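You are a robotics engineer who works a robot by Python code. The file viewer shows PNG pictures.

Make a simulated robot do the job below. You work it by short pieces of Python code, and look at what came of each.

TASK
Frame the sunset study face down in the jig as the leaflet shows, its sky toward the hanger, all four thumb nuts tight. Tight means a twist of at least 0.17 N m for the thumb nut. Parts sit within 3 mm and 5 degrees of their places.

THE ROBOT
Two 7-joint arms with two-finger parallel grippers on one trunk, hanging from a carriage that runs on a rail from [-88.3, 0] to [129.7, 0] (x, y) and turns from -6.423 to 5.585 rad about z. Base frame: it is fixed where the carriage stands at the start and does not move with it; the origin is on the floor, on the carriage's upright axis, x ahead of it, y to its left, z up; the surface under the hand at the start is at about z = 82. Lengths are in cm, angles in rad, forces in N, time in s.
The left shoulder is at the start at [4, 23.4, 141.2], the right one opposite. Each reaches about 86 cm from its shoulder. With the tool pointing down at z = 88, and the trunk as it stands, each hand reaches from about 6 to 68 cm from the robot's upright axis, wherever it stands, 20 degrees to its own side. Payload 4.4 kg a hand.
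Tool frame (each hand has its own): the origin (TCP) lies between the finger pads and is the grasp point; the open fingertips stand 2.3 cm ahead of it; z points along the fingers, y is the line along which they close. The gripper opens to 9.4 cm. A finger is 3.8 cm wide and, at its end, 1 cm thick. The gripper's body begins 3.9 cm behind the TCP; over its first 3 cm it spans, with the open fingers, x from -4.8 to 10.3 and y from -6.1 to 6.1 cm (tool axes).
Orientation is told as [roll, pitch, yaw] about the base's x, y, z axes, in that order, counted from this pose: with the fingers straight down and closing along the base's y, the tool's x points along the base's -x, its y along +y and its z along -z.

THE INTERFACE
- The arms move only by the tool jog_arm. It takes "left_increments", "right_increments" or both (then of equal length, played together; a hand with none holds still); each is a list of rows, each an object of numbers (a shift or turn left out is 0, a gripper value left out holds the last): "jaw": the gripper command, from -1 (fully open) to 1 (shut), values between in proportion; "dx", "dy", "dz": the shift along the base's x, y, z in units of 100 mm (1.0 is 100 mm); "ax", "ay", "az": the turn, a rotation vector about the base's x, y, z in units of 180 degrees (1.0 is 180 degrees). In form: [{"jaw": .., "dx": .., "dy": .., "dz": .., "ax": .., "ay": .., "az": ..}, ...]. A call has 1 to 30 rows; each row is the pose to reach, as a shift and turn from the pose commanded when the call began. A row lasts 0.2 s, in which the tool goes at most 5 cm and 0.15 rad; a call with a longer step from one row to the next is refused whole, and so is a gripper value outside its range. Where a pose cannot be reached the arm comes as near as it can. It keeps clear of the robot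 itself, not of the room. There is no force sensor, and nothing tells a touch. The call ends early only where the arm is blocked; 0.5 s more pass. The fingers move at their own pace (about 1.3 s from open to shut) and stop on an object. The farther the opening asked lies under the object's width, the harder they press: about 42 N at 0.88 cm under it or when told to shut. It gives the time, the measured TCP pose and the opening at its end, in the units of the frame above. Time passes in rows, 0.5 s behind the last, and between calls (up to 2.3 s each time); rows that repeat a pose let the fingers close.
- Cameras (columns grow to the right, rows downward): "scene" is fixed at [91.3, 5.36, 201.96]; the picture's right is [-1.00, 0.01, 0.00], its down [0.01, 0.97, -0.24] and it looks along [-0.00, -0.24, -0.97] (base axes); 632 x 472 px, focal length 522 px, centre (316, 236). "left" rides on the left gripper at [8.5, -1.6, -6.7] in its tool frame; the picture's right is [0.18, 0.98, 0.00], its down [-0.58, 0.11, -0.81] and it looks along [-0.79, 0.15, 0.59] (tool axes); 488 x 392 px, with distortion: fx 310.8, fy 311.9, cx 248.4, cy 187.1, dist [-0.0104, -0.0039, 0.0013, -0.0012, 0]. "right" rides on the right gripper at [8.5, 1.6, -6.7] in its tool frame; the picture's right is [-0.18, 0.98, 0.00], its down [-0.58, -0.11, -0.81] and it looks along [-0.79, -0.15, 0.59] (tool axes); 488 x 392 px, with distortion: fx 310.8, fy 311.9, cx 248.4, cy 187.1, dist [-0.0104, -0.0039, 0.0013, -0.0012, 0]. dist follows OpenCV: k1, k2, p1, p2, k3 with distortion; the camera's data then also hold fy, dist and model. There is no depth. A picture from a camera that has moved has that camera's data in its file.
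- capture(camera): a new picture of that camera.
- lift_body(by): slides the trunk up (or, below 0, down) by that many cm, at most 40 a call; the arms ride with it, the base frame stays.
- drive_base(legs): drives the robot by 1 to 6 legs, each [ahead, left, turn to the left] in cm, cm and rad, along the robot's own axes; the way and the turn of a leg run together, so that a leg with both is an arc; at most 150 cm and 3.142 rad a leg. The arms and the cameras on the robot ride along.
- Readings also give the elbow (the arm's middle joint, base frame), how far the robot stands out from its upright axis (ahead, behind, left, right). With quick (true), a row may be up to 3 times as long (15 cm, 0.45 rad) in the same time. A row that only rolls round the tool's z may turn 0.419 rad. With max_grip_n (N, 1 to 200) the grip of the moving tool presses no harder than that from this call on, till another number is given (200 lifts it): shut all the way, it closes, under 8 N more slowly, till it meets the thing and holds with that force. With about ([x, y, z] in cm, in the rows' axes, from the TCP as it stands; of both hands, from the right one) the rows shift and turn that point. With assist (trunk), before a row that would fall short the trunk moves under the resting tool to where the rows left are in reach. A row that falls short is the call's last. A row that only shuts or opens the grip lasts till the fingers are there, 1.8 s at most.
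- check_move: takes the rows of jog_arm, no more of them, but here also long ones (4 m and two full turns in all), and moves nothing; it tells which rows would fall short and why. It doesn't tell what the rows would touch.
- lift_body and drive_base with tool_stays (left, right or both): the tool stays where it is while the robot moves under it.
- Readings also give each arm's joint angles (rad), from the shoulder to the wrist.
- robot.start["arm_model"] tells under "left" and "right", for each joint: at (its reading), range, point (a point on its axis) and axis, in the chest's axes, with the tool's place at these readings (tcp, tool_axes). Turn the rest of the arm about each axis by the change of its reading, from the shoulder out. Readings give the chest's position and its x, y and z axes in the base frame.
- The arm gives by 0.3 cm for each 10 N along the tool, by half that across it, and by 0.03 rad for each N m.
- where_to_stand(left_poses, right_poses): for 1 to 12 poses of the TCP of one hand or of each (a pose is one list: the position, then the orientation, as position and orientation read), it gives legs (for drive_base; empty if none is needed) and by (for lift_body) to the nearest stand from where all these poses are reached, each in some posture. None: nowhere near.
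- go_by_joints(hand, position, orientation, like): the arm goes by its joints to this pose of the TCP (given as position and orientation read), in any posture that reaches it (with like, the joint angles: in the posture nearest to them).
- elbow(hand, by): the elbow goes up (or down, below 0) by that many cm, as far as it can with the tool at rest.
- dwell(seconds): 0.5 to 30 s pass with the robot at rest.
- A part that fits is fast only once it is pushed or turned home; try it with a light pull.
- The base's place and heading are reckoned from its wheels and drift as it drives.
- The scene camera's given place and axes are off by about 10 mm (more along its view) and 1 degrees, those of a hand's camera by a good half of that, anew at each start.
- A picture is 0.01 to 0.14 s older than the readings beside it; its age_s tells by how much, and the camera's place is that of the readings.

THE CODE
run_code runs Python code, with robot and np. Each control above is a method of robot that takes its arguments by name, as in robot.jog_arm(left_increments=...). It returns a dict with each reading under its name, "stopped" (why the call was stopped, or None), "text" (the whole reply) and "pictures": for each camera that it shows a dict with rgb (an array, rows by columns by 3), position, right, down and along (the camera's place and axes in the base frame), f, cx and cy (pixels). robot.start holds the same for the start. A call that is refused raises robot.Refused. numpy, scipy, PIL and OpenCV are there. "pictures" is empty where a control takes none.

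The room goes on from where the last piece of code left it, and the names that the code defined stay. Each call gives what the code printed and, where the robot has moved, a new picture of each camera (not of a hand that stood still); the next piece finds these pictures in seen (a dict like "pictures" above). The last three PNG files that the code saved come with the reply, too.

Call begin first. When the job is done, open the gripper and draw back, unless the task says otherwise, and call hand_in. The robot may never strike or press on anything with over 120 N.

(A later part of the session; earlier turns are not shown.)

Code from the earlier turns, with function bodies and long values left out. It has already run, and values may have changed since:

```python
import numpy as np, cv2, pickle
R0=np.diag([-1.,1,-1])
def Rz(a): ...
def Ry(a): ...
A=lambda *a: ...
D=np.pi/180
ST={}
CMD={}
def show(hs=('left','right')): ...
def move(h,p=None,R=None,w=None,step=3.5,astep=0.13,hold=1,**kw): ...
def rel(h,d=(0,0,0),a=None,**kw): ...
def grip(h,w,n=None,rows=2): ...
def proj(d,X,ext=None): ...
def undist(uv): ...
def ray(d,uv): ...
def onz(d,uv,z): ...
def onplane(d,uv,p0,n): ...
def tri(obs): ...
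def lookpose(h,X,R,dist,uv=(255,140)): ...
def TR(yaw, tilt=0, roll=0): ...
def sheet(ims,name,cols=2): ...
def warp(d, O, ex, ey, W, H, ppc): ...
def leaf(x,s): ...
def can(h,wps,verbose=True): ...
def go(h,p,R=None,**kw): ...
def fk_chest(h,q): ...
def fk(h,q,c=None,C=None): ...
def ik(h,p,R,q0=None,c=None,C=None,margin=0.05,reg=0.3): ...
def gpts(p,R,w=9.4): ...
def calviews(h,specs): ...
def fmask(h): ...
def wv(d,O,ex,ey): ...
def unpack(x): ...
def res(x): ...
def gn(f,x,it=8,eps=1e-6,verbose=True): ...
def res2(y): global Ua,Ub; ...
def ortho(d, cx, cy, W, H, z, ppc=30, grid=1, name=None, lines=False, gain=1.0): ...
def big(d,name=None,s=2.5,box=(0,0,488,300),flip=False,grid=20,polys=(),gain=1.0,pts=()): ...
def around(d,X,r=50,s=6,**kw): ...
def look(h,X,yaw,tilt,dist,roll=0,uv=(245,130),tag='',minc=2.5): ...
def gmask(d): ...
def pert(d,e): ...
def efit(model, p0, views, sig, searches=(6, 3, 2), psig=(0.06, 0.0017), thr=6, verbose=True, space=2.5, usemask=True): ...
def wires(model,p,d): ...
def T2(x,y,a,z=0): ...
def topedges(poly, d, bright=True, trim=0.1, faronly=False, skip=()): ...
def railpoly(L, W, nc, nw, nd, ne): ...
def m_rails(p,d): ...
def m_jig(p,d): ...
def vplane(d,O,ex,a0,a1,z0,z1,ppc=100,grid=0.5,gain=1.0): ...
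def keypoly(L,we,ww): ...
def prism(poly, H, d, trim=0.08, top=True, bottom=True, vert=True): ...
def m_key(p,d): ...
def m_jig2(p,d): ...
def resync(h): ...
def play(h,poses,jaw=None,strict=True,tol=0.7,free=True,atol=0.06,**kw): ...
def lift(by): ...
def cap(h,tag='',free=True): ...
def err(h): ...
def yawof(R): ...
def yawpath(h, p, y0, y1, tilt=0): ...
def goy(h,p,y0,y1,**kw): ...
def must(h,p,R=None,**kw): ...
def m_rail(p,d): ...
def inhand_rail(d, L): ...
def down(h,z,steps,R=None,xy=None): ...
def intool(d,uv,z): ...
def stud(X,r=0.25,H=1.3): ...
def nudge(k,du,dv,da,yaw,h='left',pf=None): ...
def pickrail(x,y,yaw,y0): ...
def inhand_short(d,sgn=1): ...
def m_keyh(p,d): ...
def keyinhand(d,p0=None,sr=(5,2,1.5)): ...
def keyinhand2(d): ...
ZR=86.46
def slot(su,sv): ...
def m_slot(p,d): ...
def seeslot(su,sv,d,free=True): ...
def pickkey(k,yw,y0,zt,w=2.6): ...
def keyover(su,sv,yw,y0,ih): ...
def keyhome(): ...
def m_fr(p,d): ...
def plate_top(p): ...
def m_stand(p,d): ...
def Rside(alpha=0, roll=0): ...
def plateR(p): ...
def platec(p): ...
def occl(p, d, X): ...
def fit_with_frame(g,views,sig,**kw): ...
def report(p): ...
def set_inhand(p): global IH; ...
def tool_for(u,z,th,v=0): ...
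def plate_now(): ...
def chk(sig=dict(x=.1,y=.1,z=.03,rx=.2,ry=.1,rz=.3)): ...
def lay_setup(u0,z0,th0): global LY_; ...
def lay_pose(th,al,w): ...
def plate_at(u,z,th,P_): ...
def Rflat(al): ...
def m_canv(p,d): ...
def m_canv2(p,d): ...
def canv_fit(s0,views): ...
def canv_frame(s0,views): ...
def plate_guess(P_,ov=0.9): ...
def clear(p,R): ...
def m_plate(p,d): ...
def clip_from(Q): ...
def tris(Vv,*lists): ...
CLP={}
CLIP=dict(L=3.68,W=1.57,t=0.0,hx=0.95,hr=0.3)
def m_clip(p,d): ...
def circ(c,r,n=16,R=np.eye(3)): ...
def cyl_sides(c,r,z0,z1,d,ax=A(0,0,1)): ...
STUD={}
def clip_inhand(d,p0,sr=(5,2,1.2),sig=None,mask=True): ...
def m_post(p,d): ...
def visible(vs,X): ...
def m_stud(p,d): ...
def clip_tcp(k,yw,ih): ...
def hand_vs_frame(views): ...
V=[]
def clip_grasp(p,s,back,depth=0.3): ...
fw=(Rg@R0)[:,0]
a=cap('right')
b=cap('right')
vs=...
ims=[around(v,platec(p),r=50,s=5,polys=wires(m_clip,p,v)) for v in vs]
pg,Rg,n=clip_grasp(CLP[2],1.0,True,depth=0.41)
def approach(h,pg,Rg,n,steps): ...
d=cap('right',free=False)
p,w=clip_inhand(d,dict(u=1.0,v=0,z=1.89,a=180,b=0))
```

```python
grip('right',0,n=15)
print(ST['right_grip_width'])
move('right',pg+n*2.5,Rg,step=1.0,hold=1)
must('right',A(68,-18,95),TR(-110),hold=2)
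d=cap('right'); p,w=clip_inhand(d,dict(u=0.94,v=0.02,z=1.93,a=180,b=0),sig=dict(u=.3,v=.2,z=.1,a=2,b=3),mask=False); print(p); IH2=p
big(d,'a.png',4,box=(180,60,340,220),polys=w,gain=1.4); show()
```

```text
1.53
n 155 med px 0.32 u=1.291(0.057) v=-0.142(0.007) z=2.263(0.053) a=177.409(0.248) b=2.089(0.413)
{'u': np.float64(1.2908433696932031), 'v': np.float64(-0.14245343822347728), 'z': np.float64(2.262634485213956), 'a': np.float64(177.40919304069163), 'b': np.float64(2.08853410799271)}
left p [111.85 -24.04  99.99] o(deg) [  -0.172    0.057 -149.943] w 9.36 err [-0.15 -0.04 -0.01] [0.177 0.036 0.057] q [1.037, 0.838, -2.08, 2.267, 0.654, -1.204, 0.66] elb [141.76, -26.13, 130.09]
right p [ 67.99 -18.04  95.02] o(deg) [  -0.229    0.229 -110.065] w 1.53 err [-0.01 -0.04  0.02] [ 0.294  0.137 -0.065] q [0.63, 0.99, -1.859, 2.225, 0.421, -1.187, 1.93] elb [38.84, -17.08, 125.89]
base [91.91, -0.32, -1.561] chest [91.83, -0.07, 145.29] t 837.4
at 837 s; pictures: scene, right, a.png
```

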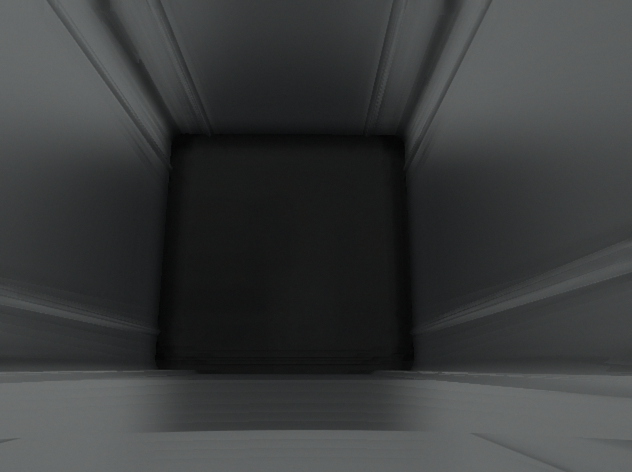

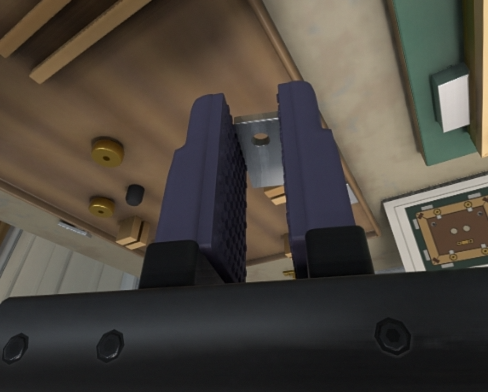

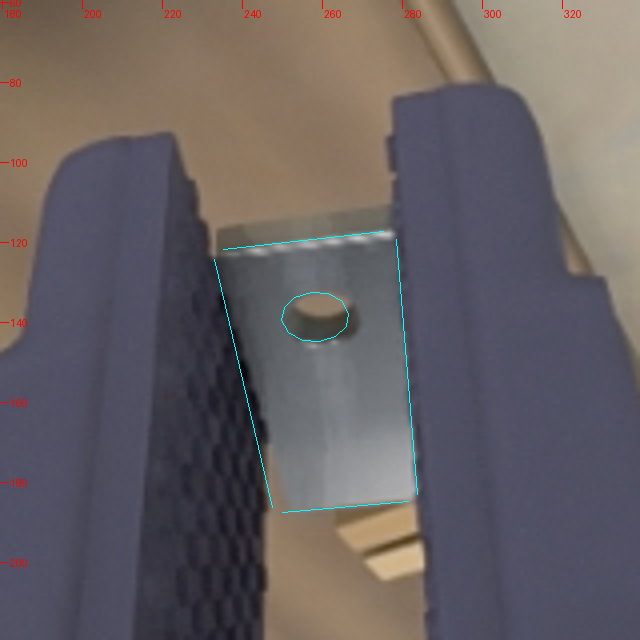

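```python
def clip_inhand2(d,p0,sig=None):
    def m(p,dd):
        Rl=d['R']@R0; c=d['t']+Rl@A(p['u'],p['v'],-p['z'])
        s=m_clip(dict(CLIP,R0=Rl@Rz(p['a']*D)@Ry(p['b']*D),x=c[0],y=c[1],z=c[2],rx=0,ry=0,rz=0,pol=0),dd)
        e=[(a+(b-a)*.15,b-(b-a)*.15,None,True) for a,b,_,_ in (s[1],s[3])]
        return e+s[4:]
    p,_=efit(m,p0,[d],sig or dict(u=.2,v=.1,z=.05,a=1),searches=(3,2,1.2),psig=(1e-4,1e-6),space=1.0,usemask=False); return p,wires(m,p,d)
p,w=clip_inhand2(d,dict(u=0.94,v=0.02,z=1.93,a=180,b=0)); IH2=p
big(d,'a.png',5,box=(200,90,320,210),polys=w,gain=1.4)
xy=clip_tcp('NR',-90.15,IH2); print(xy,STUD['NR'])
```

```text
n 87 med px 0.16 u=0.960(0.025) v=0.017(0.016) z=1.949(0.025) a=179.683(0.760)
[ 85.123 -13.12   86.46 ] [ 85.145 -13.13   86.46 ]
at 837 s; pictures: a.png
```

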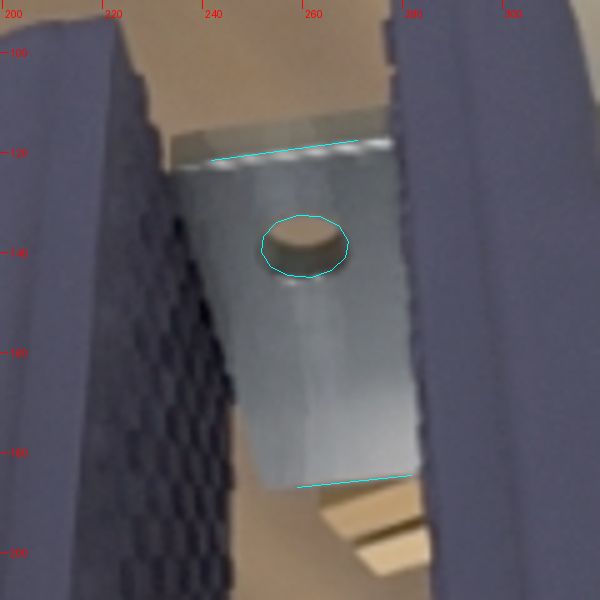

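```python
Rc=TR(-90.15); ZCL=ZR+0.3+1.95
print(can('right',[(A(xy[0],xy[1],ZCL+5.5),Rc),(A(xy[0],xy[1],ZCL),Rc)]))
must('right',A(xy[0],xy[1]+1.5,ZCL+6.5),Rc)
must('right',A(xy[0],xy[1]+1.5,ZCL+4.5),Rc,hold=2); a=cap('right')
must('right',A(xy[0],xy[1],ZCL+2.2),Rc,hold=2); b=cap('right')
vs,m=hand_vs_frame([a,b])
ims=[big(v,None,3,box=(120,20,400,260),polys=wires(m,{},v),gain=1.3) for v in vs]; sheet(ims,'a.png',2); print(err('right'))
```

```text
True
n 882 med px 0.19 k=0.000(1.000)
true-cmd [-0.042 -0.125  0.079] [ 0.132  0.149 -0.155]
true-cmd [-0.12  -0.121  0.124] [ 0.248  0.144 -0.073]
(array([ 0.077, -0.03 ,  0.1  ]), array([ 0.115,  0.171, -0.148]))
at 841 s; pictures: scene, right, a.png
```

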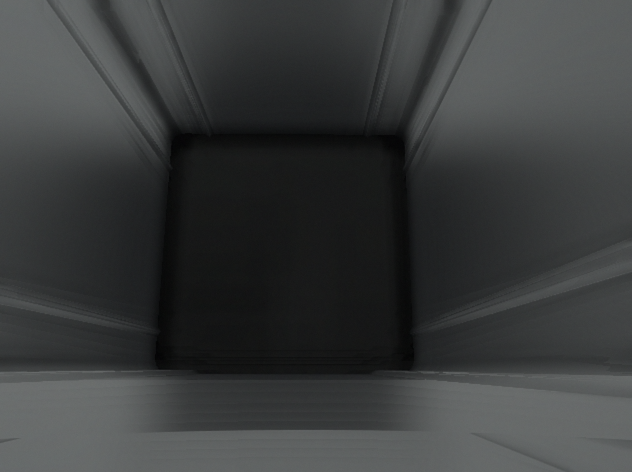

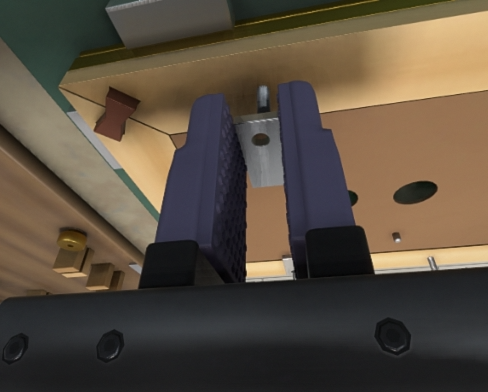

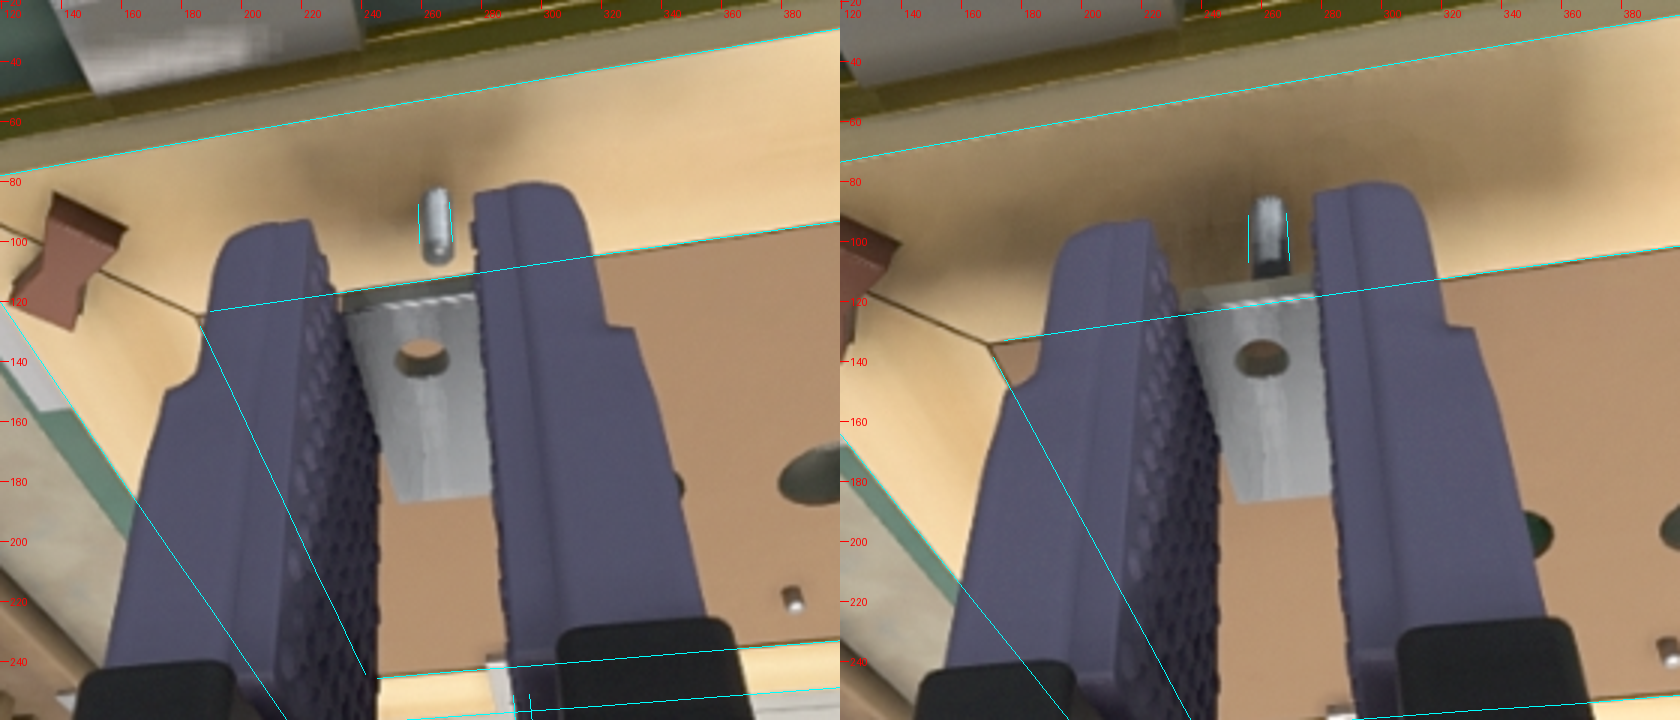

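```python
xy2=xy[:2]+A(0.11,0.09)
down('right',ZCL,(1.7,1.3,1.0,0.7),xy=xy2)
d=cap('right',free=False); big(d,'a.png',5,box=(200,70,320,210),gain=1.4)
```

```text
1.7 [ 0.107 -0.09  -0.07 ] [ 0.115  0.114 -0.148] 1.53
1.3 [-0.053  0.06   0.03 ] [ 0.115  0.114 -0.148] 1.53
1.0 [-0.033  0.03  -0.02 ] [ 0.116  0.229 -0.205] 1.53
0.7 [-0.023 -0.06   0.07 ] [ 0.115  0.057 -0.148] 1.53
at 844 s; pictures: scene, right, a.png
```

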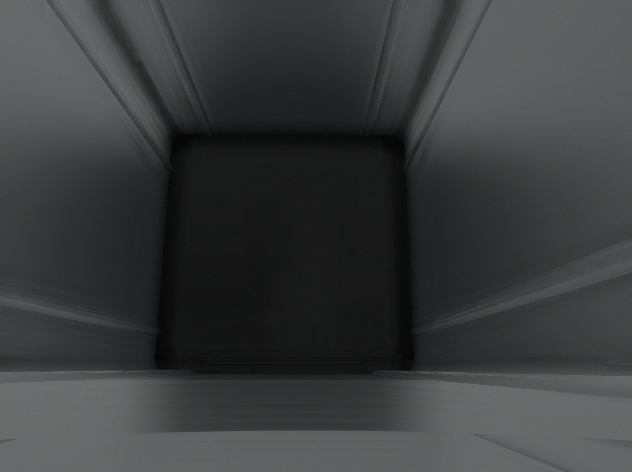

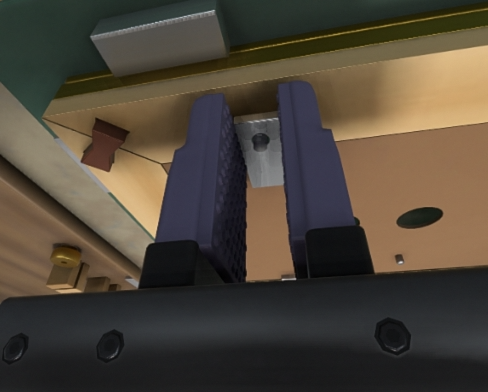

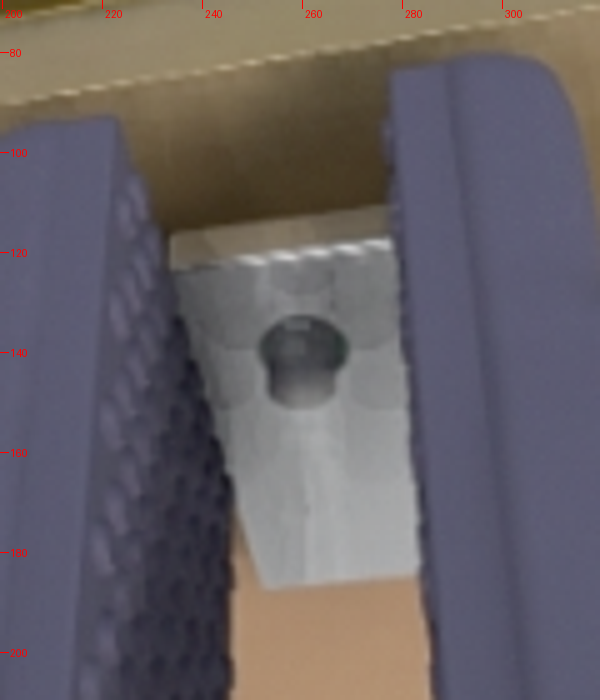

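```python
down('right',ZCL,(0.35,0.1,0.0))
grip('right',2.5)
rel('right',(0,0,3),step=1.5); rel('right',(0,2,3))
d=cap('right'); big(d,'a.png',2)
```

```text
0.35 [ 0.067  0.09  -0.06 ] [ 0.058  0.114 -0.263] 1.53
0.1 [-0.063 -0.05   0.1  ] [ 0.115  0.229 -0.148] 1.53
0.0 [-0.063 -0.05   0.2  ] [ 0.23   0.228 -0.148] 1.53
at 848 s; pictures: scene, right, a.png
```

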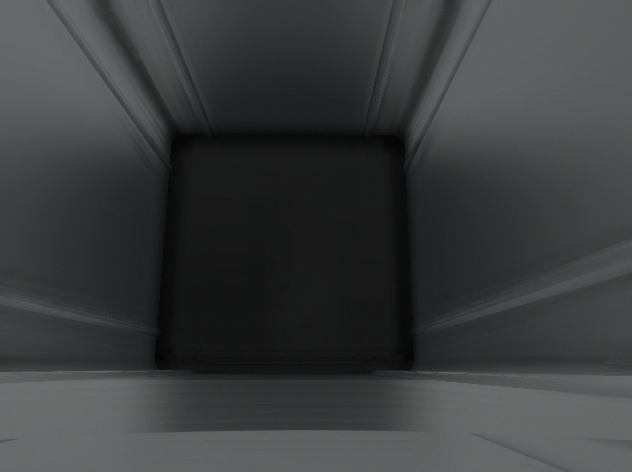

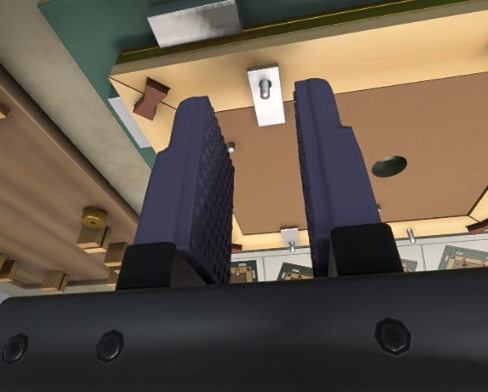

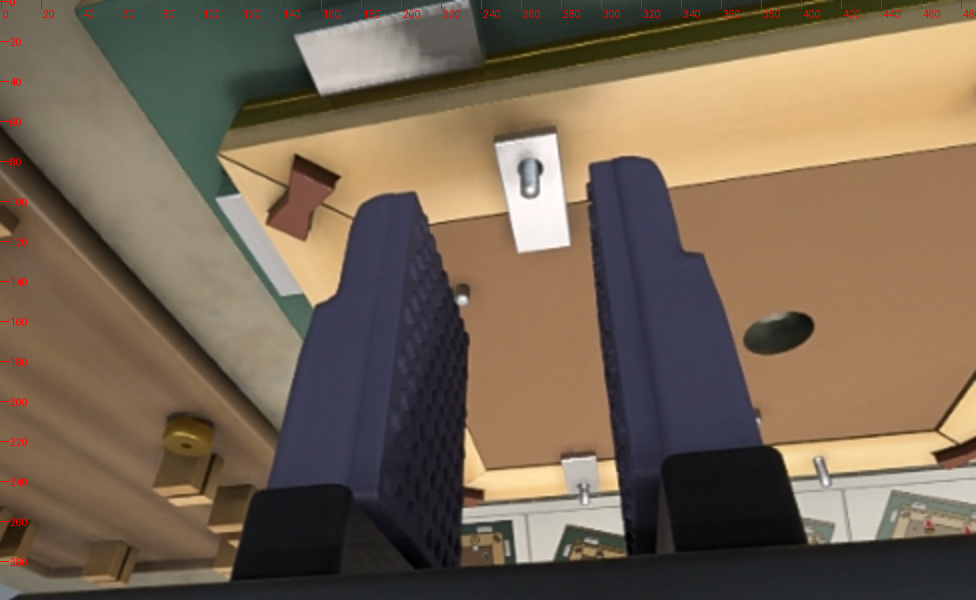

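```python
pg,Rg,n=clip_grasp(CLP[4],-1.0,True,depth=0.41); fw=(Rg@R0)[:,0]
print(pg,fw,can('right',[(A(60,-20,98),TR(-70)),(pg+n*10-fw*3,Rg),(pg+n*4,Rg),(pg,Rg)]))
must('right',A(60,-20,98),TR(-70))
must('right',pg+n*11-fw*3,Rg)
must('right',pg+n*6-fw*3,Rg,hold=2); a=cap('right')
must('right',pg+n*2.8-fw*0.5,Rg,hold=2); b=cap('right')
p,vs=efit(m_clip,dict(CLP[4],**CLIP),[a,b],dict(x=.5,y=.5,z=.3,rx=5,ry=5,rz=5),searches=(6,4,2,1.2),psig=(0.04,0.002),space=1.2)
print(platec(p),plateR(p))
ims=[around(v,platec(p),r=50,s=5,polys=wires(m_clip,p,v)) for v in vs]
sheet(ims,'a.png',3); print(err('right'))
```

```text
[ 36.659 -29.566  85.225] [ 0.735 -0.602  0.312] True
n 324 med px 0.11 x=36.366(0.044) y=-28.987(0.036) z=83.228(0.041) rx=-0.253(0.771) ry=-1.149(0.335) rz=-0.217(0.173)
[ 36.366 -28.987  83.228] [[-0.742 -0.562 -0.366]
 [ 0.605 -0.796 -0.006]
 [-0.288 -0.226  0.931]]
(array([-0.046, -0.075, -0.008]), array([-0.059,  0.269, -0.249]))
at 855 s; pictures: scene, right, a.png
```

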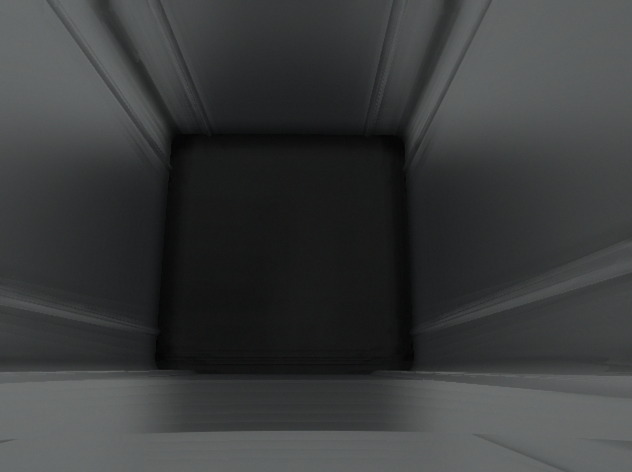

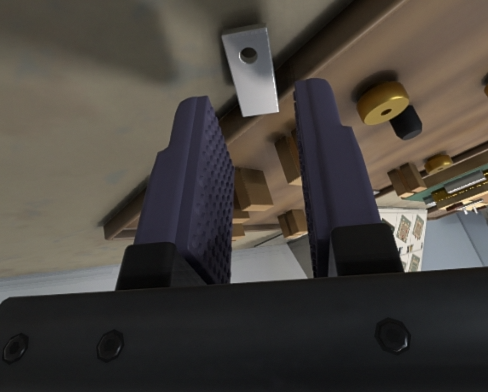

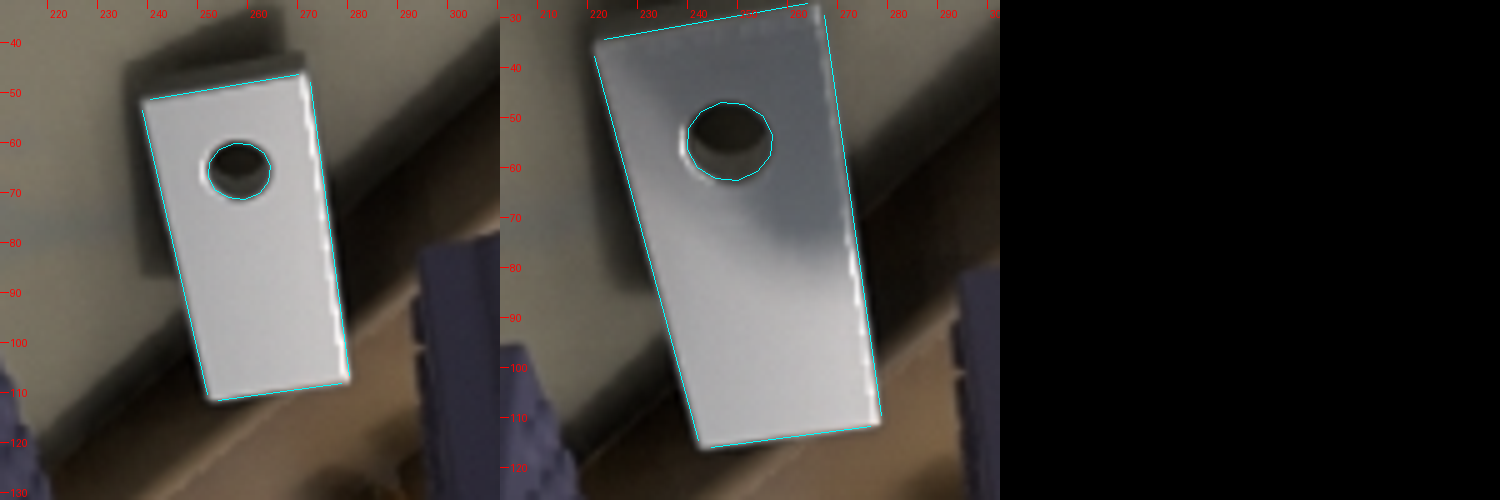

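```python
CLP[4]=p
pg,Rg,n=clip_grasp(CLP[4],-1.1,True,depth=0.40)
approach('right',pg,Rg,n,(1.5,0.6,0.25,0.1,0))
d=cap('right',free=False)
p,w=clip_inhand(d,dict(u=-1.1,v=0,z=1.9,a=180,b=0)); print(p); big(d,'a.png',3,box=(150,10,400,210),polys=w)
```

```text
1.5 [-0.048 -0.126  0.002] along n 0.02 [-0.025  0.004 -0.166]
0.6 [-0.037 -0.062 -0.011] along n 0.0 [-0.062 -0.04  -0.166]
0.25 [ 0.065 -0.084  0.085] along n 0.06 [-0.062 -0.04  -0.109]
0.1 [-0.13  -0.035  0.015] along n 0.06 [-0.062 -0.04  -0.109]
0 [ 0.063  0.025 -0.022] along n -0.04 [-0.062 -0.04  -0.166]
n 194 med px 0.13 u=-1.102(0.011) v=0.061(0.004) z=1.911(0.015) a=180.272(0.162)
{'u': np.float64(-1.1024801336393053), 'v': np.float64(0.06067204576100594), 'z': np.float64(1.9114306636330525), 'a': np.float64(180.27213453401114), 'b': 0}
at 858 s; pictures: scene, right, a.png
```

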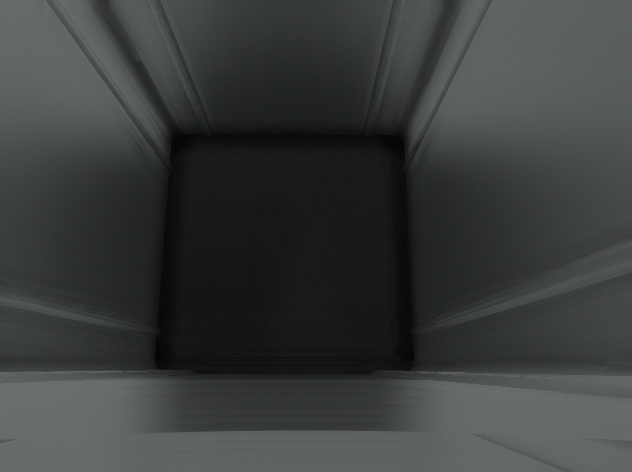

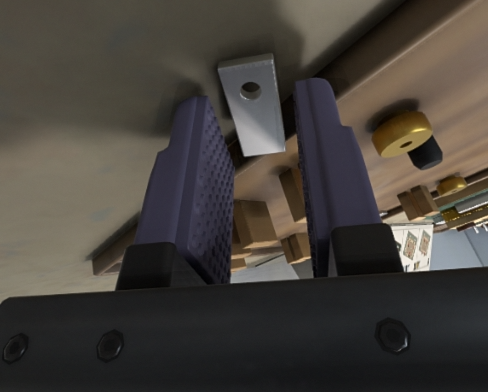

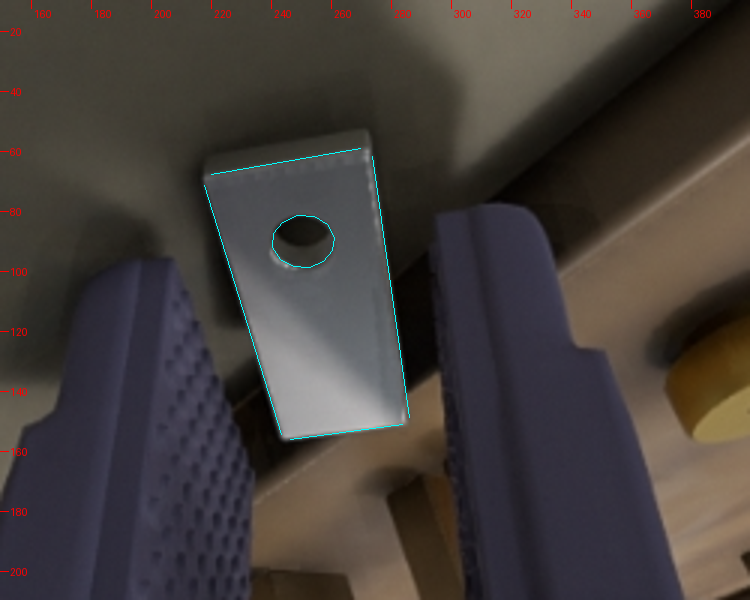

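```python
grip('right',0,n=15)
print(ST['right_grip_width'])
move('right',pg+n*2.5,Rg,step=1.0,hold=1)
must('right',A(40,-26,95),TR(-50))
must('right',A(70,-18,97),Rc,hold=2)
d=cap('right'); p,w=clip_inhand2(d,dict(u=-1.1,v=0.02,z=1.91,a=180,b=0)); IH4=p
big(d,'a.png',5,box=(200,40,320,180),polys=w,gain=1.4)
xy=clip_tcp('NL',-90.15,IH4); print(xy,STUD['NL'])
print(can('right',[(A(xy[0],xy[1],ZCL+6.5),Rc),(A(xy[0],xy[1],ZCL),Rc)])); show()
```

```text
1.52
n 104 med px 0.13 u=-1.145(0.014) v=0.019(0.012) z=1.943(0.020) a=179.793(0.607)
[ 96.117 -15.216  86.46 ] [ 96.145 -13.121  86.46 ]
True
left p [111.84 -24.11 100.02] o(deg) [  -0.172    0.057 -149.943] w 9.36 err [-0.16 -0.11  0.02] [0.177 0.036 0.057] q [1.038, 0.838, -2.08, 2.271, 0.656, -1.206, 0.66] elb [141.61, -26.37, 130.08]
right p [ 69.95 -17.97  97.02] o(deg) [  0.     -0.057 -90.012] w 1.52 err [-0.05  0.03  0.02] [-0.057  0.     0.138] q [0.709, 0.942, -1.92, 2.29, 0.435, -1.258, 1.656] elb [40.07, -19.3, 125.95]
base [91.9, -0.32, -1.563] chest [91.82, 0.18, 145.16] t 865.0
at 865 s; pictures: scene, right, a.png
```

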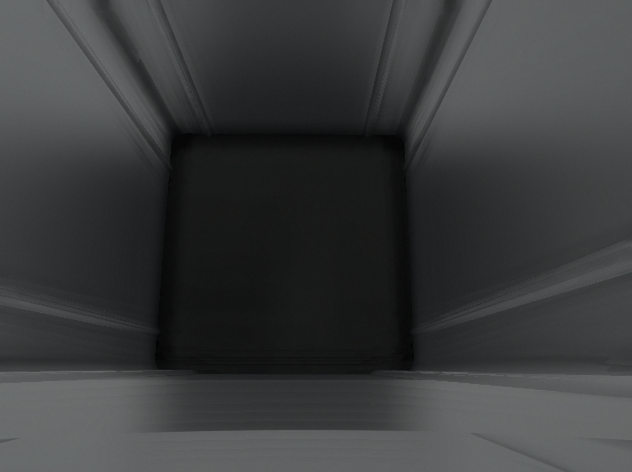

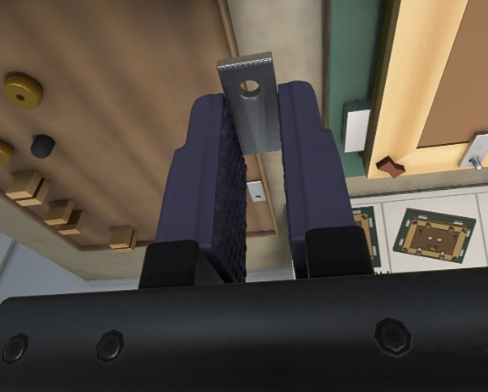

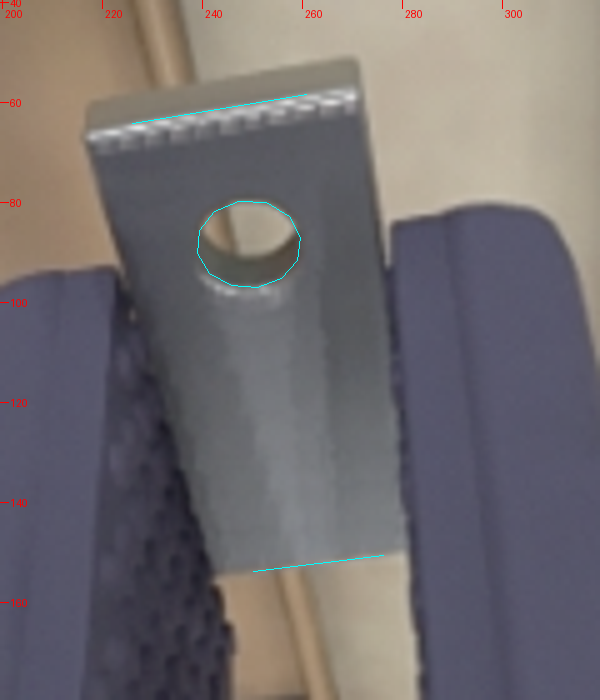

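```python
must('left',A(121,-27,102),TR(-150))
must('right',A(xy[0],xy[1]+2,ZCL+7),Rc)
must('right',A(xy[0],xy[1]+2.5,ZCL+4.5),Rc,hold=2); a=cap('right')
must('right',A(xy[0],xy[1]+0.3,ZCL+2.4),Rc,hold=2); b=cap('right')
vs,m=hand_vs_frame([a,b])
ims=[big(v,None,3,box=(120,0,400,240),polys=wires(m,{},v),gain=1.3) for v in vs]; sheet(ims,'a.png',2); print(err('right'))
```

```text
n 1247 med px 0.13 k=0.000(1.000)
true-cmd [-0.016  0.024  0.093] [-0.054 -0.05   0.332]
true-cmd [-0.132 -0.077  0.064] [ 0.152 -0.081  0.361]
(array([-0.017, -0.064,  0.01 ]), array([ 0.057, -0.   ,  0.253]))
at 870 s; pictures: scene, right, left, a.png
```

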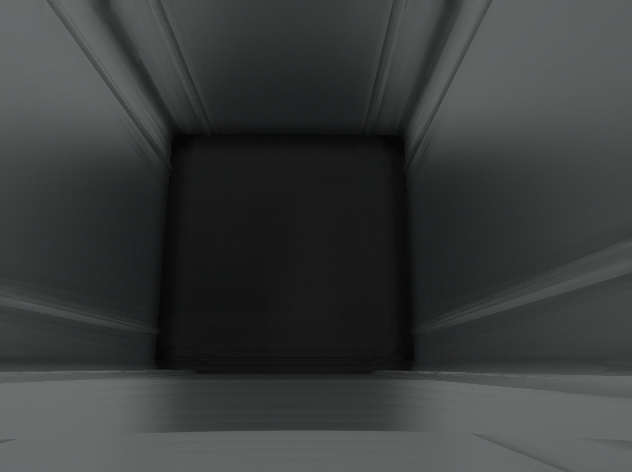

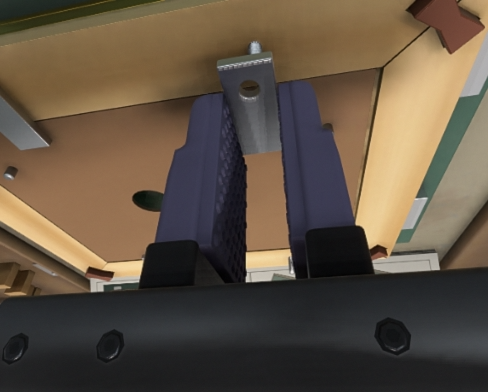

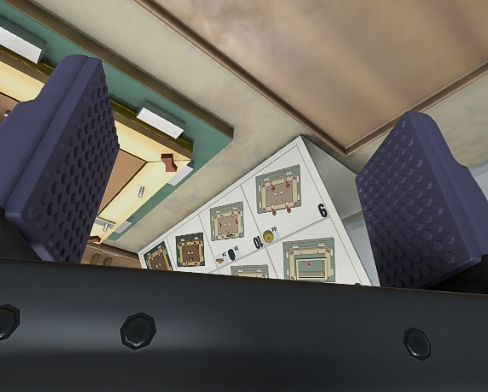

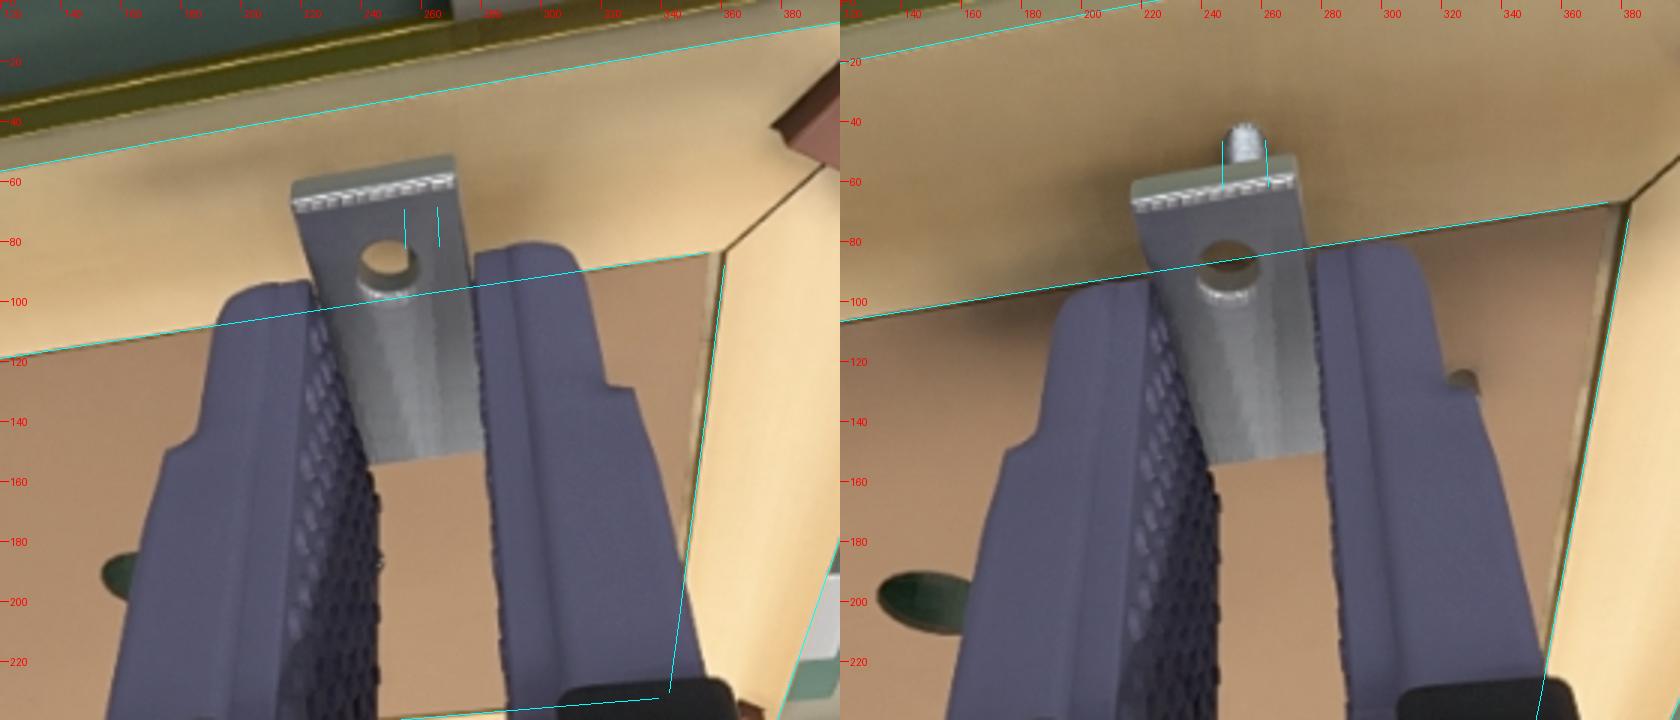

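```python
xy2=xy[:2]+A(0.11,0.04)
down('right',ZCL,(1.8,1.35,1.05),xy=xy2)
d=cap('right',free=False); big(d,'a.png',5,box=(200,30,320,170),gain=1.4)
vs,m=hand_vs_frame([d])
```

```text
1.8 [ 0.053 -0.134  0.07 ] [-0.057  0.     0.253] 1.52
1.35 [0.073 0.026 0.03 ] [-0.057 -0.115  0.253] 1.52
1.05 [ 0.023 -0.104  0.03 ] [-0.057 -0.115  0.253] 1.52
n 547 med px 0.10 k=0.000(1.000)
true-cmd [-0.05  -0.078  0.151] [ 0.054 -0.122  0.389]
at 872 s; pictures: scene, right, a.png
```

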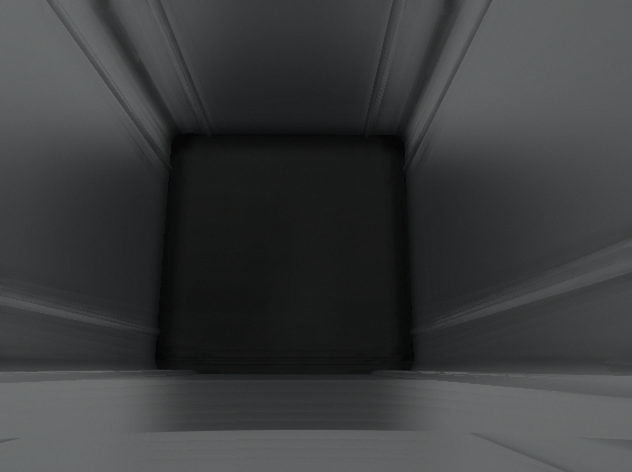

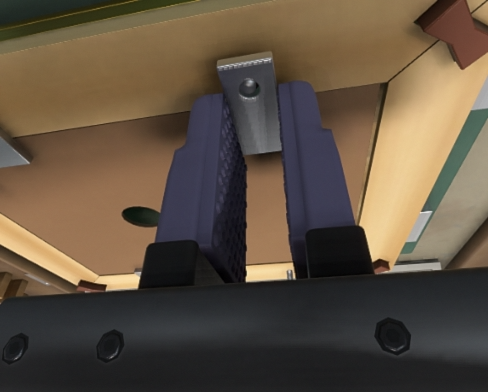

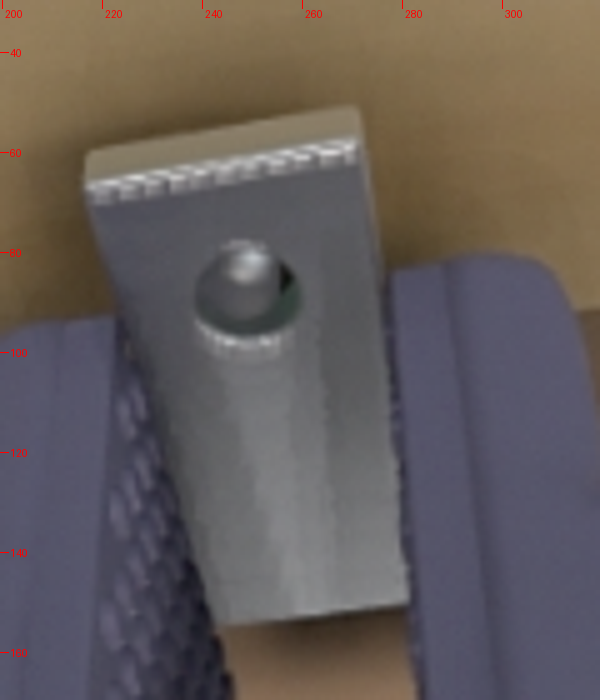

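```python
down('right',ZCL,(0.7,0.35,0.1,0.0),xy=xy2+A(-0.04,0.03))
grip('right',2.3)
rel('right',(0,0,3),step=1.5); rel('right',(0,3.5,3))
d=cap('right'); big(d,'a.png',2)
```

```text
0.7 [ 0.073 -0.014 -0.01 ] [-0.057 -0.115  0.253] 1.52
0.35 [-0.127 -0.174  0.   ] [-0.057 -0.115  0.253] 1.52
0.1 [ 0.013 -0.124 -0.05 ] [ 0.057 -0.     0.253] 1.52
0.0 [ 0.013 -0.124  0.04 ] [0.172 0.    0.31 ] 1.52
at 877 s; pictures: scene, right, a.png
```

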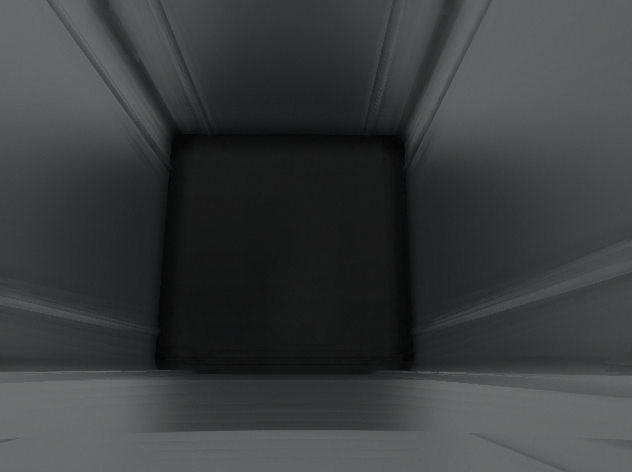

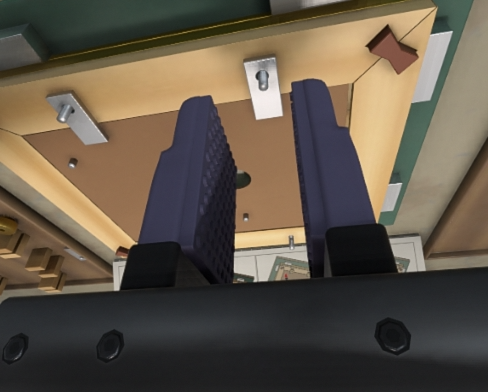

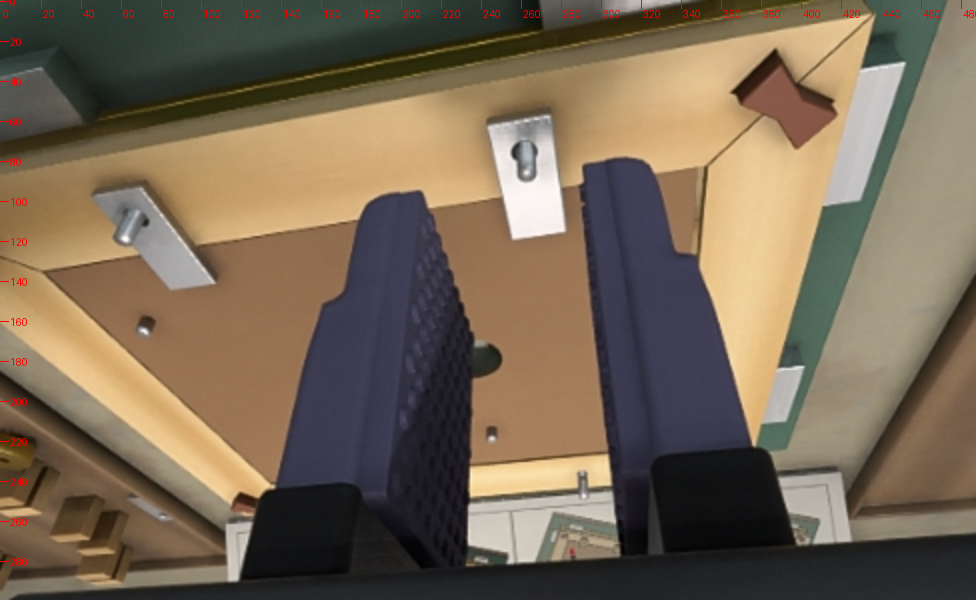

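```python
must('right',A(80,-20,97),TR(-90))
grip('right',3.6,n=15)
wv=ST['right_grip_width']; print(wv)
xt=67.15+wv/2
must('right',A(xt,-36,91),TR(-90),hold=2); a=cap('right')
must('right',A(xt,-38.2,87),TR(-90),hold=2); b=cap('right')
p,vs=efit(m_clip,dict(CLP[3]),[a,b],dict(x=.5,y=.5,z=.3,rx=5,ry=5,rz=5),searches=(5,3,2,1.2),psig=(0.04,0.002),space=1.2)
print(platec(p),plateR(p))
big(b,'a.png',2,polys=wires(m_clip,p,vs[1]))
```

```text
3.61
n 251 med px 0.09 x=66.767(0.034) y=-38.369(0.053) z=82.821(0.067) rx=1.134(0.869) ry=-0.674(0.494) rz=1.129(0.239)
[ 66.767 -38.369  82.821] [[ 0.02   1.    -0.02 ]
 [-1.     0.02   0.012]
 [ 0.012  0.02   1.   ]]
at 883 s; pictures: scene, right, a.png
```

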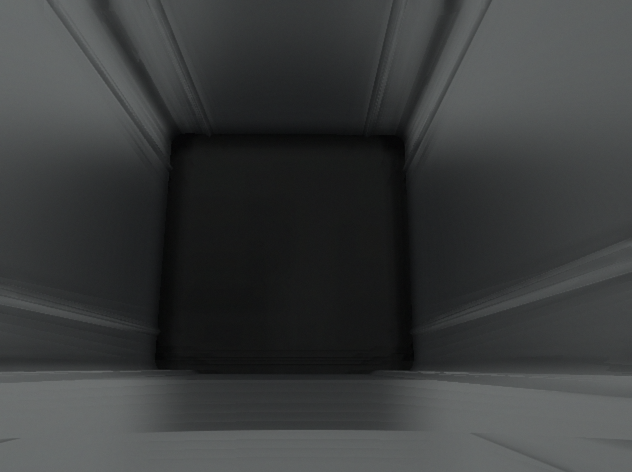

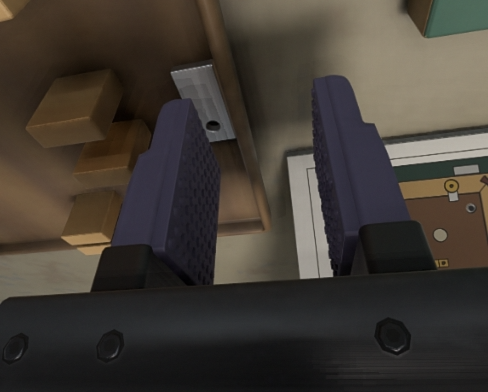

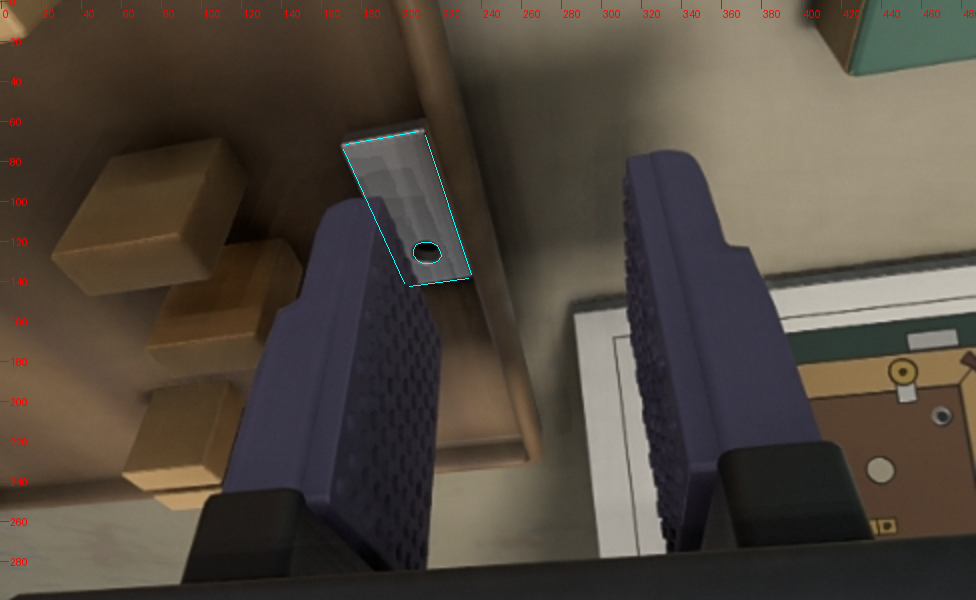

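```python
down('right',85.1,(0.6,0.2,0.0,-0.15),xy=A(xt,-38.35))
a=cap('right',free=False)
move('right',CMD['right'][0]+A(-0.12,2.5,0),step=0.6,hold=2,free=False); print(err('right'))
b=cap('right',free=False)
sheet([big(v,None,3,box=(100,40,340,240),gain=1.3) for v in (a,b)],'a.png',2)
```

```text
0.6 [-0.065  0.05  -0.06 ] [ 0.172 -0.114  0.16 ] 3.61
0.2 [ 0.065 -0.06  -0.01 ] [ 0.057 -0.115  0.16 ] 3.61
0.0 [ 0.055 -0.12   0.07 ] [0.115 0.    0.103] 3.61
-0.15 [ 0.055 -0.12   0.21 ] [0.057 0.115 0.103] 3.6
(array([-0.035, -0.18 ,  0.18 ]), array([-0.   ,  0.057,  0.218]))
at 887 s; pictures: scene, right, a.png
```

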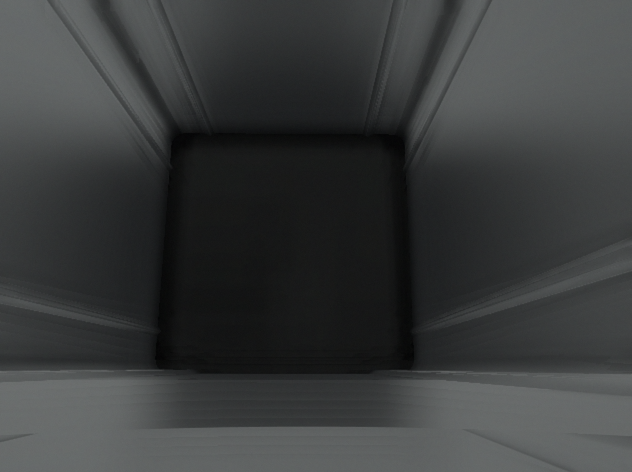

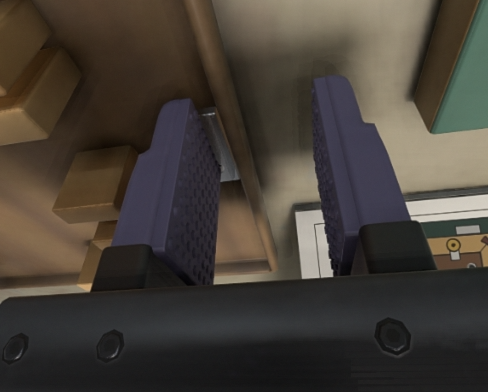

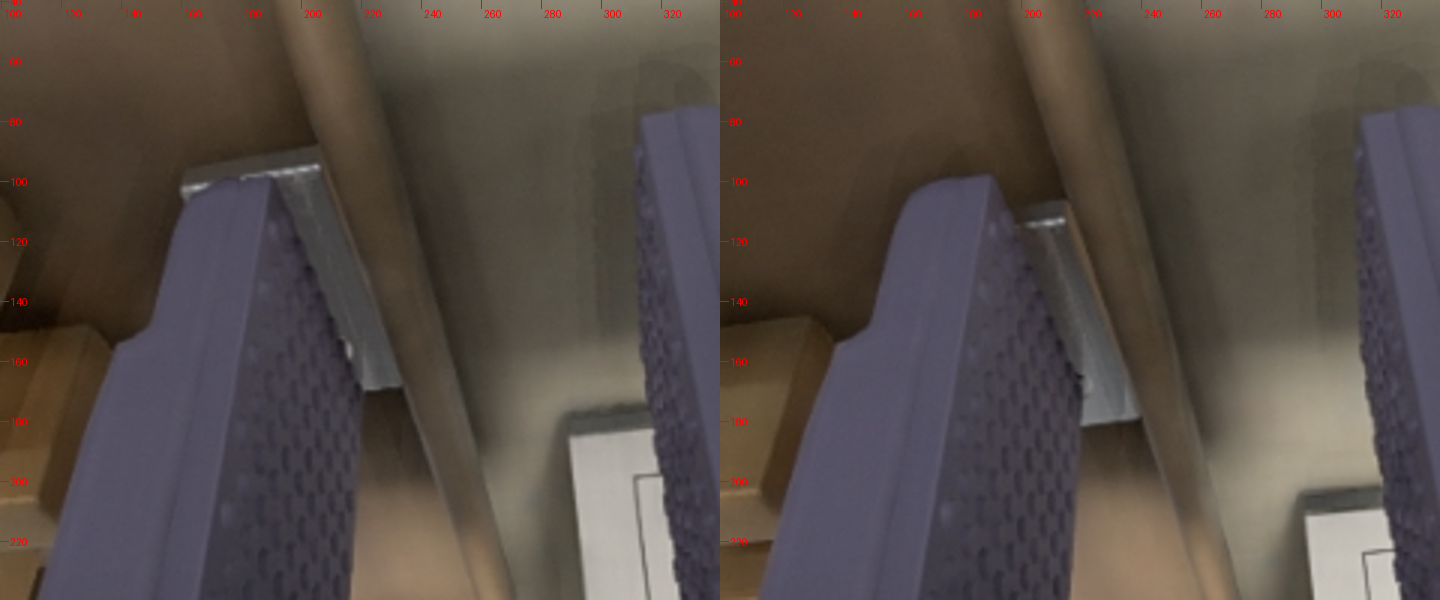

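```python
move('right',CMD['right'][0]+A(0,2.5,0),step=0.6,hold=1,free=False); print(err('right'))
rel('right',(0,0,1.8),step=1)
rel('right',(0,-1,0),hold=2)
b=cap('right')
p,vs=efit(m_clip,dict(CLP[3],x=66.7,y=-35.2,z=82.85,rx=0,ry=0),[b],dict(x=.3,y=.8,z=.03,rz=5),searches=(12,8,4,2,1.2),psig=(0.04,0.002),space=1.2)
print(platec(p))
big(b,'a.png',3,box=(60,0,380,240),polys=wires(m_clip,p,vs[0]),gain=1.3)
```

```text
(array([ 0.095, -0.15 ,  0.18 ]), array([-0.   ,  0.057,  0.218]))
n 105 med px 0.15 x=66.731(0.041) y=-34.763(0.046) z=82.877(0.026) rz=1.784(0.289)
[ 66.731 -34.763  82.877]
at 891 s; pictures: scene, right, a.png
```

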